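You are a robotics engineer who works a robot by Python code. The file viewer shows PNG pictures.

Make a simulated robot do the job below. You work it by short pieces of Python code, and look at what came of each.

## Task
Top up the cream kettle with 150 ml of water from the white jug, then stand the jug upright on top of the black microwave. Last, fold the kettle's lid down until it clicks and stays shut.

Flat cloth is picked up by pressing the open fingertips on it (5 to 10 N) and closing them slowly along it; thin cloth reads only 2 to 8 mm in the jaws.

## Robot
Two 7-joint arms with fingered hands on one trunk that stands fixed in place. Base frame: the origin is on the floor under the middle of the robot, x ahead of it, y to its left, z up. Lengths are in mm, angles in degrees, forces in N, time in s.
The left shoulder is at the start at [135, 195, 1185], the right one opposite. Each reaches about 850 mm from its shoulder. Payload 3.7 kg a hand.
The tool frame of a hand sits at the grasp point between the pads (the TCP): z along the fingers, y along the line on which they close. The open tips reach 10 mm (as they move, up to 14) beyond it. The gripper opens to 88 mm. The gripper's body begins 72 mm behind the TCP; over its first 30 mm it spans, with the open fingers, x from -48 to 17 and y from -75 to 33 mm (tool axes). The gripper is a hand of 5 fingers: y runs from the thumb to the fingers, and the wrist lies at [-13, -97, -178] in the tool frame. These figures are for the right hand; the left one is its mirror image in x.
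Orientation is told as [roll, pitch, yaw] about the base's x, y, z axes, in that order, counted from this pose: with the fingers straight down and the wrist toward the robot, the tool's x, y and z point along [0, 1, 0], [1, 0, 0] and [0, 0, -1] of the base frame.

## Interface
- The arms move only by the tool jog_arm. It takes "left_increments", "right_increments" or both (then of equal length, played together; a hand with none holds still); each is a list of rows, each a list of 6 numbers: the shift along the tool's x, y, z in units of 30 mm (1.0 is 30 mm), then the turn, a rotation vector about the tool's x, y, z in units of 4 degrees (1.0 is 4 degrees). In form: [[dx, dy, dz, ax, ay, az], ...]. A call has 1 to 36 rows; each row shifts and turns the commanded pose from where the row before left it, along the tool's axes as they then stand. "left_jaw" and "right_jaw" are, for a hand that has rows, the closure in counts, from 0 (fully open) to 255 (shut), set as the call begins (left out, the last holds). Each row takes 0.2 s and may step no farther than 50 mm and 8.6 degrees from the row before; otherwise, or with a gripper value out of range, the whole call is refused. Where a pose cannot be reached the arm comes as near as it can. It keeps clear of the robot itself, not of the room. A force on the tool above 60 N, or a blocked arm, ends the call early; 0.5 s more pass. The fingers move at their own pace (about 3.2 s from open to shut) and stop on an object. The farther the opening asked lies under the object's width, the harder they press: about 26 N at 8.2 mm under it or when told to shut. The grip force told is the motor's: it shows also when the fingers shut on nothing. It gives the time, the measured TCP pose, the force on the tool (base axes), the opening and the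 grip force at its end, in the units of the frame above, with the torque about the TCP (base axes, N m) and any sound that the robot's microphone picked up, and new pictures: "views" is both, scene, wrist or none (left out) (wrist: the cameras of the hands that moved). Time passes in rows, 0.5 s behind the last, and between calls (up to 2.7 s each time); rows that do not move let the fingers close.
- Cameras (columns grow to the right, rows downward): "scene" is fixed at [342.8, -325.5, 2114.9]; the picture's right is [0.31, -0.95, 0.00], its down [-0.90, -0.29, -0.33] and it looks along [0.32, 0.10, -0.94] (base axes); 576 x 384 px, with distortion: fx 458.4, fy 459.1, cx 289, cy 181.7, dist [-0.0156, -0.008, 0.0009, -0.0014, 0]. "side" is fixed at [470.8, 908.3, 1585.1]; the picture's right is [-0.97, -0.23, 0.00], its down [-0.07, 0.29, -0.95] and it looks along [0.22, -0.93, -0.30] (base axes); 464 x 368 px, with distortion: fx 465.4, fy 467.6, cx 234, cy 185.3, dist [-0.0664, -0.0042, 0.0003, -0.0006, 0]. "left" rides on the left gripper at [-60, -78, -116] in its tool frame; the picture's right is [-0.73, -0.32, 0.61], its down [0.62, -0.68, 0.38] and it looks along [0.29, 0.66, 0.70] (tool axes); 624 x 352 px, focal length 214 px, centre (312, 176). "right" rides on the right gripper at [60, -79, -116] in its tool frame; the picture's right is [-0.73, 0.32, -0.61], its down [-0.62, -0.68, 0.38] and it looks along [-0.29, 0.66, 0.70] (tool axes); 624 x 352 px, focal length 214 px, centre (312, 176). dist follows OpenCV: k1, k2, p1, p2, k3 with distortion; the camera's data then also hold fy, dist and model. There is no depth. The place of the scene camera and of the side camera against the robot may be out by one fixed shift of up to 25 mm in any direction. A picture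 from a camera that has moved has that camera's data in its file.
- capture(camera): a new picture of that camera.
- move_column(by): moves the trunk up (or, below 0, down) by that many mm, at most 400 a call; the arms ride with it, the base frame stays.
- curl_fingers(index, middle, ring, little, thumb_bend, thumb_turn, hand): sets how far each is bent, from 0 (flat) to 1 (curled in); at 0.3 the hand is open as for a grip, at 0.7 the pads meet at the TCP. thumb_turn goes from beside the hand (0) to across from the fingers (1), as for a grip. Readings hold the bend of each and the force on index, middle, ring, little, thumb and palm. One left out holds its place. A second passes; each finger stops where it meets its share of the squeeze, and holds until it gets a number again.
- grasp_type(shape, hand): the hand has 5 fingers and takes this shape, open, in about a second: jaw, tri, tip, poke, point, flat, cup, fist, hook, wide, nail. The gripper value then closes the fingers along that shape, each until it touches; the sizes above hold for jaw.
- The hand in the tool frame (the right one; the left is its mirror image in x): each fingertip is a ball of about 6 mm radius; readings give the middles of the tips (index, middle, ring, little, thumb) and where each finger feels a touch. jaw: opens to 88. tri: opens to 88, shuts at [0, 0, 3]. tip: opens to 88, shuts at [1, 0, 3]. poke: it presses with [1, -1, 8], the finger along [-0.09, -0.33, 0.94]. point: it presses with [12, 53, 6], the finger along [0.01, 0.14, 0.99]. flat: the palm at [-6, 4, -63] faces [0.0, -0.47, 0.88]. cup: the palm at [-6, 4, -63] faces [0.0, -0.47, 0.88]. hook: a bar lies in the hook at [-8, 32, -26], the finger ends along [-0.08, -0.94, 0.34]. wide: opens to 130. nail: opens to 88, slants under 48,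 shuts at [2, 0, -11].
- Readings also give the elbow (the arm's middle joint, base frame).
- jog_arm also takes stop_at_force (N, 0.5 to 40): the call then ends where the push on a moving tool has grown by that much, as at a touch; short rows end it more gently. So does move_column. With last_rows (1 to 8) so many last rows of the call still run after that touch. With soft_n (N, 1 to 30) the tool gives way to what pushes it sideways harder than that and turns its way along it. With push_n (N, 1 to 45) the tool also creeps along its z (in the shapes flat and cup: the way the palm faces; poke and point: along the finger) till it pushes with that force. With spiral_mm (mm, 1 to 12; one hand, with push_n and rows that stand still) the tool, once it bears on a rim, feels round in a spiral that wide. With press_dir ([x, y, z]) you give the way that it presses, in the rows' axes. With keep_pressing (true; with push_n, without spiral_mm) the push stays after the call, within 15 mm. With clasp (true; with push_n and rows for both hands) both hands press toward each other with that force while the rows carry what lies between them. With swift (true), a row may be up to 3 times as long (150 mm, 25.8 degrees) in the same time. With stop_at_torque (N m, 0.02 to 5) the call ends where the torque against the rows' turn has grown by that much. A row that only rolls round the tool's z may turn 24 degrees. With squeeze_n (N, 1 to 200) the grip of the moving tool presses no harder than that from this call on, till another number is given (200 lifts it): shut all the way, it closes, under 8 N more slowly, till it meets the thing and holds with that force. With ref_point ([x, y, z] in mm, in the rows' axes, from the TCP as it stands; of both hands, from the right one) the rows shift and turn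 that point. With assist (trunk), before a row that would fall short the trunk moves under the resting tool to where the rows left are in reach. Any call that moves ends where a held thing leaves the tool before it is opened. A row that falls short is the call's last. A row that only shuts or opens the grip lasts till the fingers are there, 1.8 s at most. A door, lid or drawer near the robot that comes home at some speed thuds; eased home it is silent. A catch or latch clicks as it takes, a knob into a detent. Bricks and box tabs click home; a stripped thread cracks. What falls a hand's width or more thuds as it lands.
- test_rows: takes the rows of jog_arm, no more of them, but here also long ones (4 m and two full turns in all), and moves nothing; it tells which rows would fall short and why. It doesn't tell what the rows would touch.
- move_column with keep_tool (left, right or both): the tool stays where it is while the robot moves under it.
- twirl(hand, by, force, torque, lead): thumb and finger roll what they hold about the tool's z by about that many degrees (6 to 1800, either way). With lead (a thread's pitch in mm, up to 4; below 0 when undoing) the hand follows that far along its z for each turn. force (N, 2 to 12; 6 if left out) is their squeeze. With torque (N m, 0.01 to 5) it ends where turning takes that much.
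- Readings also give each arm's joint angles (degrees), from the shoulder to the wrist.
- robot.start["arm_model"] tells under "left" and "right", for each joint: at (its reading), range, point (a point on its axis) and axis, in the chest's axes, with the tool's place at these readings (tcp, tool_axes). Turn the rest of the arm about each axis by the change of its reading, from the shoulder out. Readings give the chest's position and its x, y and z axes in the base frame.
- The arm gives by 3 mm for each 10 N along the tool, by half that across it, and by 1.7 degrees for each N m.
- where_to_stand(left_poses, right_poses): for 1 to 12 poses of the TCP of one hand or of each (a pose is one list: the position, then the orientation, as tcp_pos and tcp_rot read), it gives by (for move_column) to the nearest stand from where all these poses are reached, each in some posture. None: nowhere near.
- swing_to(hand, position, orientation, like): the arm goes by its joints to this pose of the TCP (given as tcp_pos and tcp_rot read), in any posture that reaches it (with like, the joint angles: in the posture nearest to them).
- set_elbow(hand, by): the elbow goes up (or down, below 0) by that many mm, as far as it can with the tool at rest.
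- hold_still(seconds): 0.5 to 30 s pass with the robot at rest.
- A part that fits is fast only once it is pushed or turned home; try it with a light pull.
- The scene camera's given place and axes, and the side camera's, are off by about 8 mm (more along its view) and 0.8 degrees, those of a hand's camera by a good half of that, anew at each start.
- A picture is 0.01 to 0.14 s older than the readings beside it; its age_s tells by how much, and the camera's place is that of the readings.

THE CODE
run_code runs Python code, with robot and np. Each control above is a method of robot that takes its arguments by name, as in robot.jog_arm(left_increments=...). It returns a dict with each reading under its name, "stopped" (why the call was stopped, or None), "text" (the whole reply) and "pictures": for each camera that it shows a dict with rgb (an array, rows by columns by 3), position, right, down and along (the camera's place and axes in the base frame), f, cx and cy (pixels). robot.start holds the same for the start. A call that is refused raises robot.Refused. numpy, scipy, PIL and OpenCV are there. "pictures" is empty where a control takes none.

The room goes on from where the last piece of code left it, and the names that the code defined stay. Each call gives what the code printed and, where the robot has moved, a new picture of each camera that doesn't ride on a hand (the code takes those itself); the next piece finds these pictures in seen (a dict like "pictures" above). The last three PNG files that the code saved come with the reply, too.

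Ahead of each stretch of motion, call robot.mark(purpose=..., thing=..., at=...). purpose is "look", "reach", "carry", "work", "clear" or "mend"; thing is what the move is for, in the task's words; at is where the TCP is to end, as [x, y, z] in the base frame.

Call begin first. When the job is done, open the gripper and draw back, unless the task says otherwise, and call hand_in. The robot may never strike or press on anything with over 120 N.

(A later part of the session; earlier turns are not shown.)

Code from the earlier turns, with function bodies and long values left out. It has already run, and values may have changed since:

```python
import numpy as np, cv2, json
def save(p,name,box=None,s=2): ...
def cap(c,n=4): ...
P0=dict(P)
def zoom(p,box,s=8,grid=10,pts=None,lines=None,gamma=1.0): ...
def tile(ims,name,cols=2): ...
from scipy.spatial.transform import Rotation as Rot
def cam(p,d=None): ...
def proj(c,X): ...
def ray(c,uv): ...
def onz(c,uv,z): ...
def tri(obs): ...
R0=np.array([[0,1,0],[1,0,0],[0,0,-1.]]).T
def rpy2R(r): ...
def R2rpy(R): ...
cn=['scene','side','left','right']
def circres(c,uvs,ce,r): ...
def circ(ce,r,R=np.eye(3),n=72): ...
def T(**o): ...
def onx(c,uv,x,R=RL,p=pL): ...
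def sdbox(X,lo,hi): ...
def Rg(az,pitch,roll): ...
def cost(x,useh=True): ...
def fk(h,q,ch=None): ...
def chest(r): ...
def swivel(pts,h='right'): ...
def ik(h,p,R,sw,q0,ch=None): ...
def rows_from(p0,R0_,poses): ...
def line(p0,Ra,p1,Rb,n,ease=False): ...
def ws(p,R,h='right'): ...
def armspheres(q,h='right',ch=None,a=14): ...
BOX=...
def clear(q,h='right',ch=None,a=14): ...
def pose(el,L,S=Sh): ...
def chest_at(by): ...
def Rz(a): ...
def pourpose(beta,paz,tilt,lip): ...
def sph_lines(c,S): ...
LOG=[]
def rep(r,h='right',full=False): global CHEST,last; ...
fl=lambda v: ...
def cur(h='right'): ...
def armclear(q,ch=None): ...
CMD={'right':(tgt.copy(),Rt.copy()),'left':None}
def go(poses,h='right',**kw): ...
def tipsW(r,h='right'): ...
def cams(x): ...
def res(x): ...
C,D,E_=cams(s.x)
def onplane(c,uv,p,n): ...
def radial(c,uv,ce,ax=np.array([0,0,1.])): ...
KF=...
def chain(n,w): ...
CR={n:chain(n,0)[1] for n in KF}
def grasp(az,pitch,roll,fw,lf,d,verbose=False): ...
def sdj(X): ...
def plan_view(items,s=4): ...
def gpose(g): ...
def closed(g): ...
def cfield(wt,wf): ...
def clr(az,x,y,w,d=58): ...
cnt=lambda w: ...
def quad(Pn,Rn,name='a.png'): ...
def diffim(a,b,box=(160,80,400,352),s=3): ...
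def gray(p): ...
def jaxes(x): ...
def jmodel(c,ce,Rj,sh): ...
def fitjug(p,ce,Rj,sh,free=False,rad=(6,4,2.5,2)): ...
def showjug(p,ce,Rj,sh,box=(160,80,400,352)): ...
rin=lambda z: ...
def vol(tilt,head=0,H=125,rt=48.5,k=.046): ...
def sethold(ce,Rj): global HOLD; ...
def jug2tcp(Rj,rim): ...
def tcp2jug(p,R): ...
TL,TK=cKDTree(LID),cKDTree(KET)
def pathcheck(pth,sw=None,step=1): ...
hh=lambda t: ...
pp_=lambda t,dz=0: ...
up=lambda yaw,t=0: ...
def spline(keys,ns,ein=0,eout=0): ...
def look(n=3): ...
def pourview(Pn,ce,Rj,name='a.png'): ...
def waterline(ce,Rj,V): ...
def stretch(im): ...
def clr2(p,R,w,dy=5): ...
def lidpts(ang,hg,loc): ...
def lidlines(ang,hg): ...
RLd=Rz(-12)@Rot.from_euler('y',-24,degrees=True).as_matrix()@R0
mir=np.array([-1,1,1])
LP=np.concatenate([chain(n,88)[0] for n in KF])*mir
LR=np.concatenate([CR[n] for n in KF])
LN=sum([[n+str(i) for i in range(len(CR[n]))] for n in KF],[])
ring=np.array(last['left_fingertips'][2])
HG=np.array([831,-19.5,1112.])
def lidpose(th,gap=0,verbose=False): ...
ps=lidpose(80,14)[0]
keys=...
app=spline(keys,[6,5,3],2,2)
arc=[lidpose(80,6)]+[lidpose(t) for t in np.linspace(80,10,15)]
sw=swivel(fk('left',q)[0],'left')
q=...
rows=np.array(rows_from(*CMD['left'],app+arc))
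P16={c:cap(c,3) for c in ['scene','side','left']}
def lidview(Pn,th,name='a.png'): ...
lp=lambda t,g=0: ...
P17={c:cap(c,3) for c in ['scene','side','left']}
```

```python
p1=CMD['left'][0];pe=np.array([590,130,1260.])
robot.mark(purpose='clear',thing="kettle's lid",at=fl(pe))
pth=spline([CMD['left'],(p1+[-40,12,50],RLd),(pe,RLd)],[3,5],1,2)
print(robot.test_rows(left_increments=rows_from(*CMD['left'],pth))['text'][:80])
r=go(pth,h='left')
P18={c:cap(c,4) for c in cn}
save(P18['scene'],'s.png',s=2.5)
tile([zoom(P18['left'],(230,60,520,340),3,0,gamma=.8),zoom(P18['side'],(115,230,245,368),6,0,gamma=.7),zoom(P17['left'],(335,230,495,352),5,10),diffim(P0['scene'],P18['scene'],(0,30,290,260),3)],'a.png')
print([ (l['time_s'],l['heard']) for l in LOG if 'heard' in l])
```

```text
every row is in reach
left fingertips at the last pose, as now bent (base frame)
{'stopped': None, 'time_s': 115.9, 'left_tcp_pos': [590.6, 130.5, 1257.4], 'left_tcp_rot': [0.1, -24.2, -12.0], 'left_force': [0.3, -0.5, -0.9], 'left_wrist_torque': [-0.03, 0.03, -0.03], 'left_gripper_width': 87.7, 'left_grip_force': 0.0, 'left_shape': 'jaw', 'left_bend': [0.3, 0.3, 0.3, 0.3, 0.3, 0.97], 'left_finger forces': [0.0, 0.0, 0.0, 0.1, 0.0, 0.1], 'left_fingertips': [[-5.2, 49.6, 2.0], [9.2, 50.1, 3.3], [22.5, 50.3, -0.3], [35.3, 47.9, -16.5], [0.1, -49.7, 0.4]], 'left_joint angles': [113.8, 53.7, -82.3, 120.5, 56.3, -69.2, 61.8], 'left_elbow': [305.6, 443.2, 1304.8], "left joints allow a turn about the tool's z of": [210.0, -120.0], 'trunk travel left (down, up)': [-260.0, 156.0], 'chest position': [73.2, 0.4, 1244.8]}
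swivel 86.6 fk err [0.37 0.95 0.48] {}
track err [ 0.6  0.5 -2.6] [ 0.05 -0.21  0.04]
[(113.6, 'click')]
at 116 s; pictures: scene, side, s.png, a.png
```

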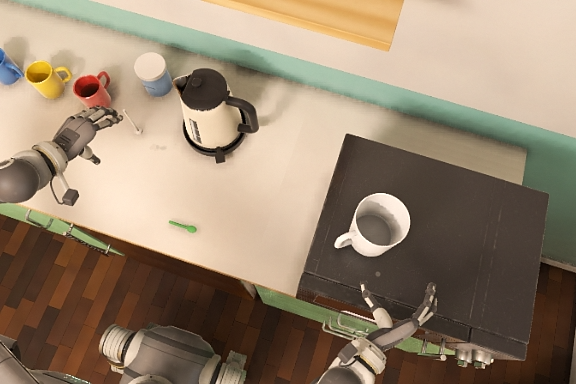

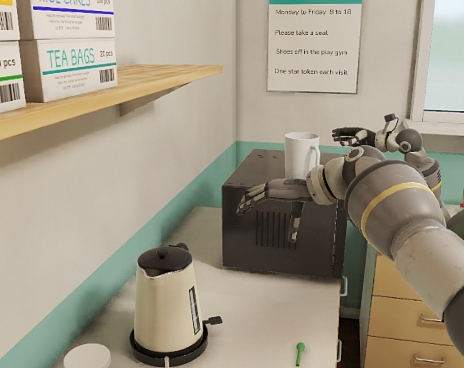

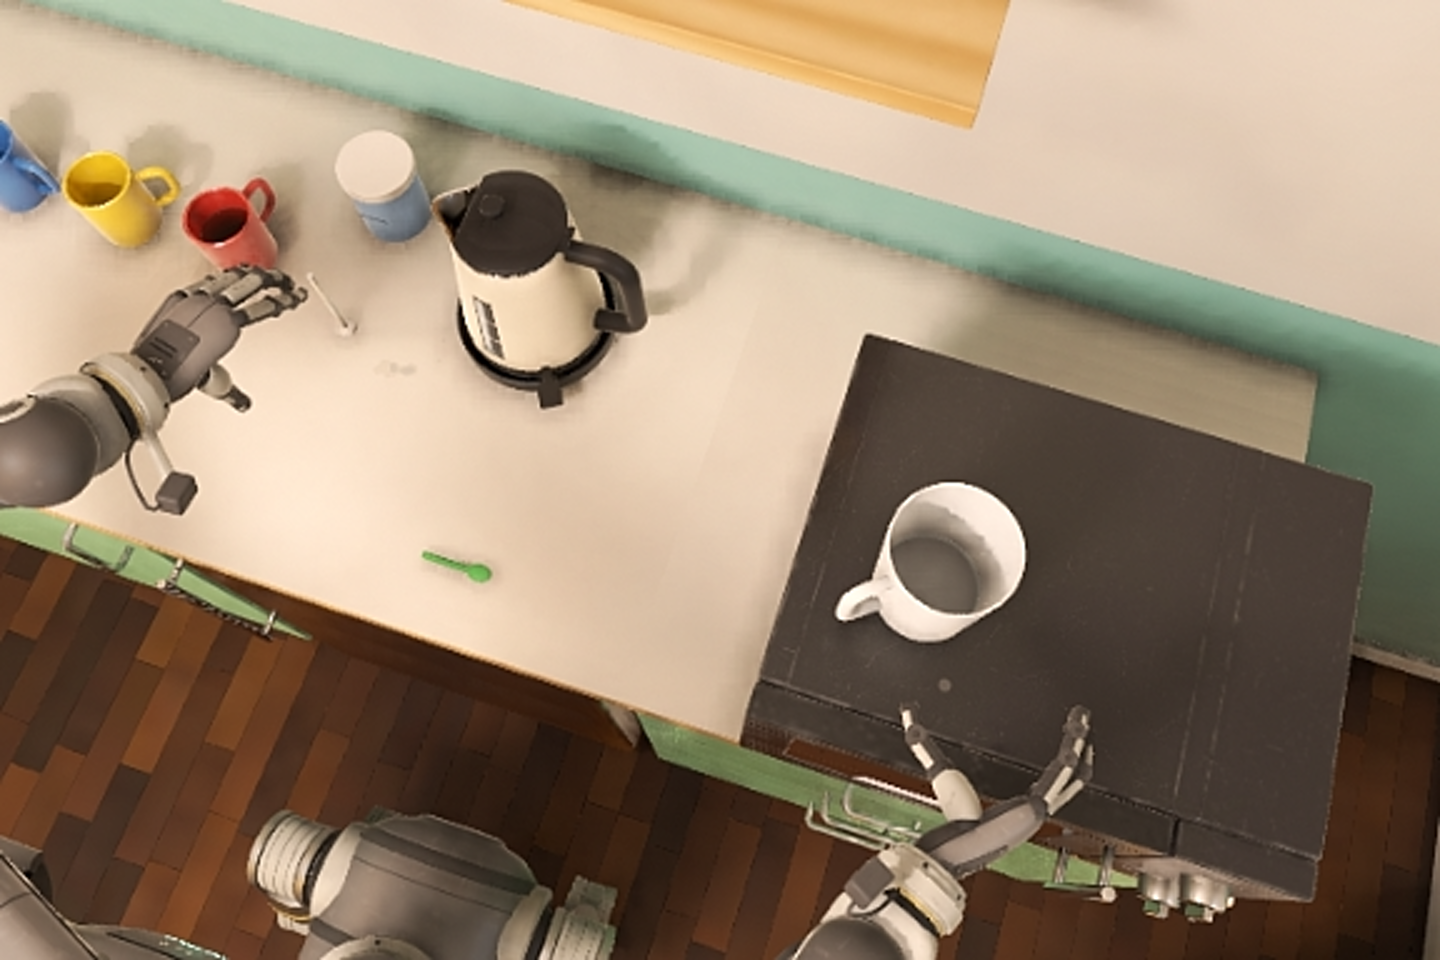

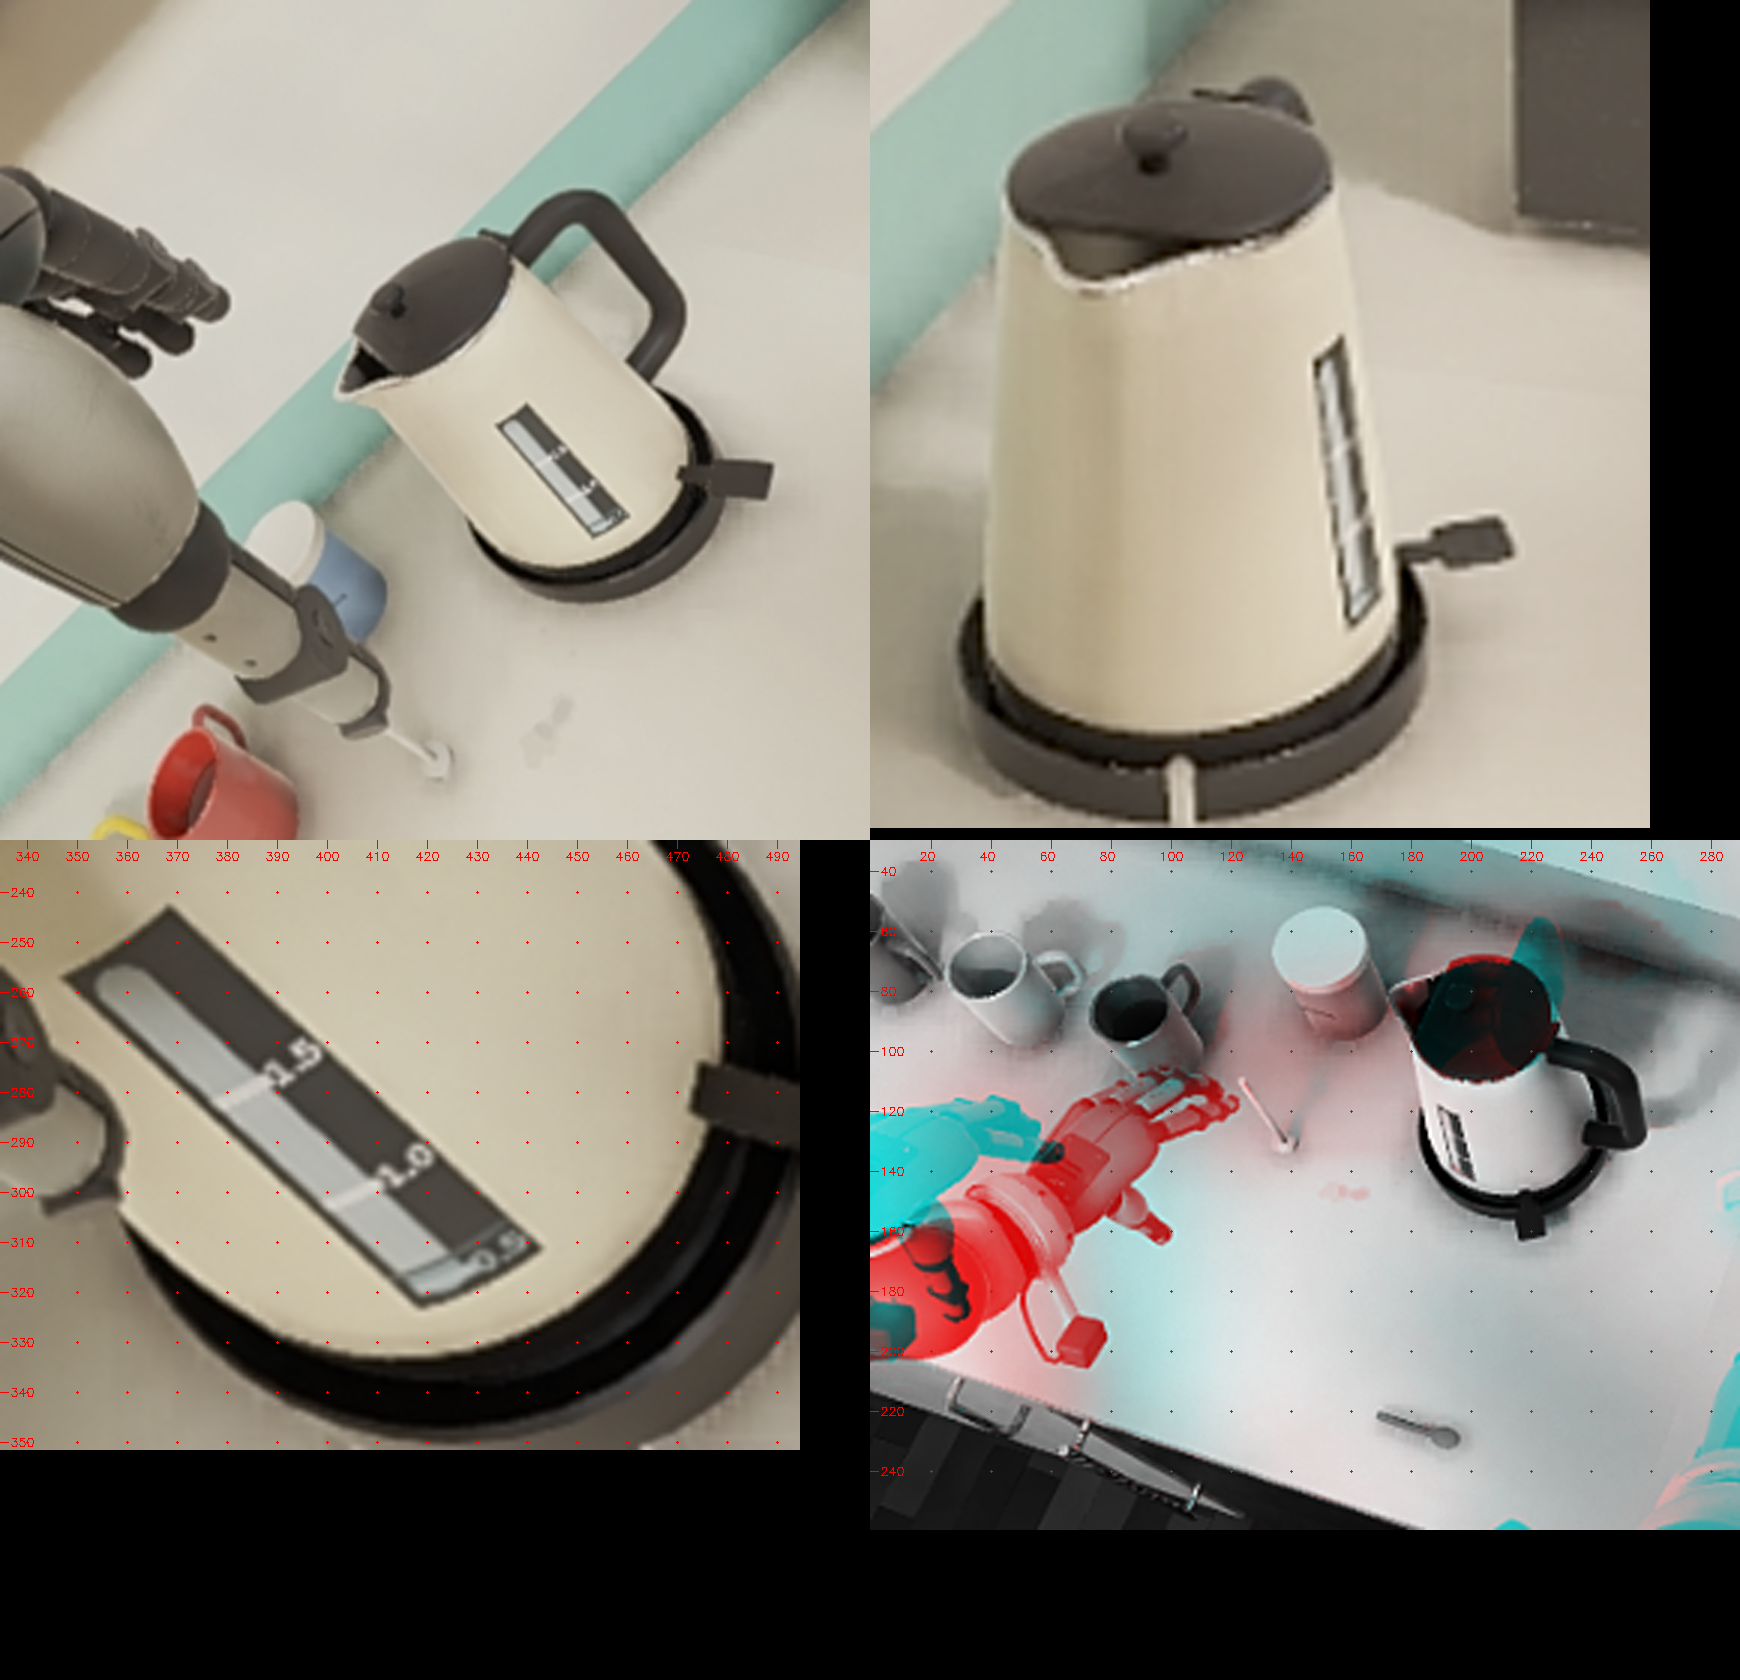

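Request:
hand_in()

```text
Handed in.
```

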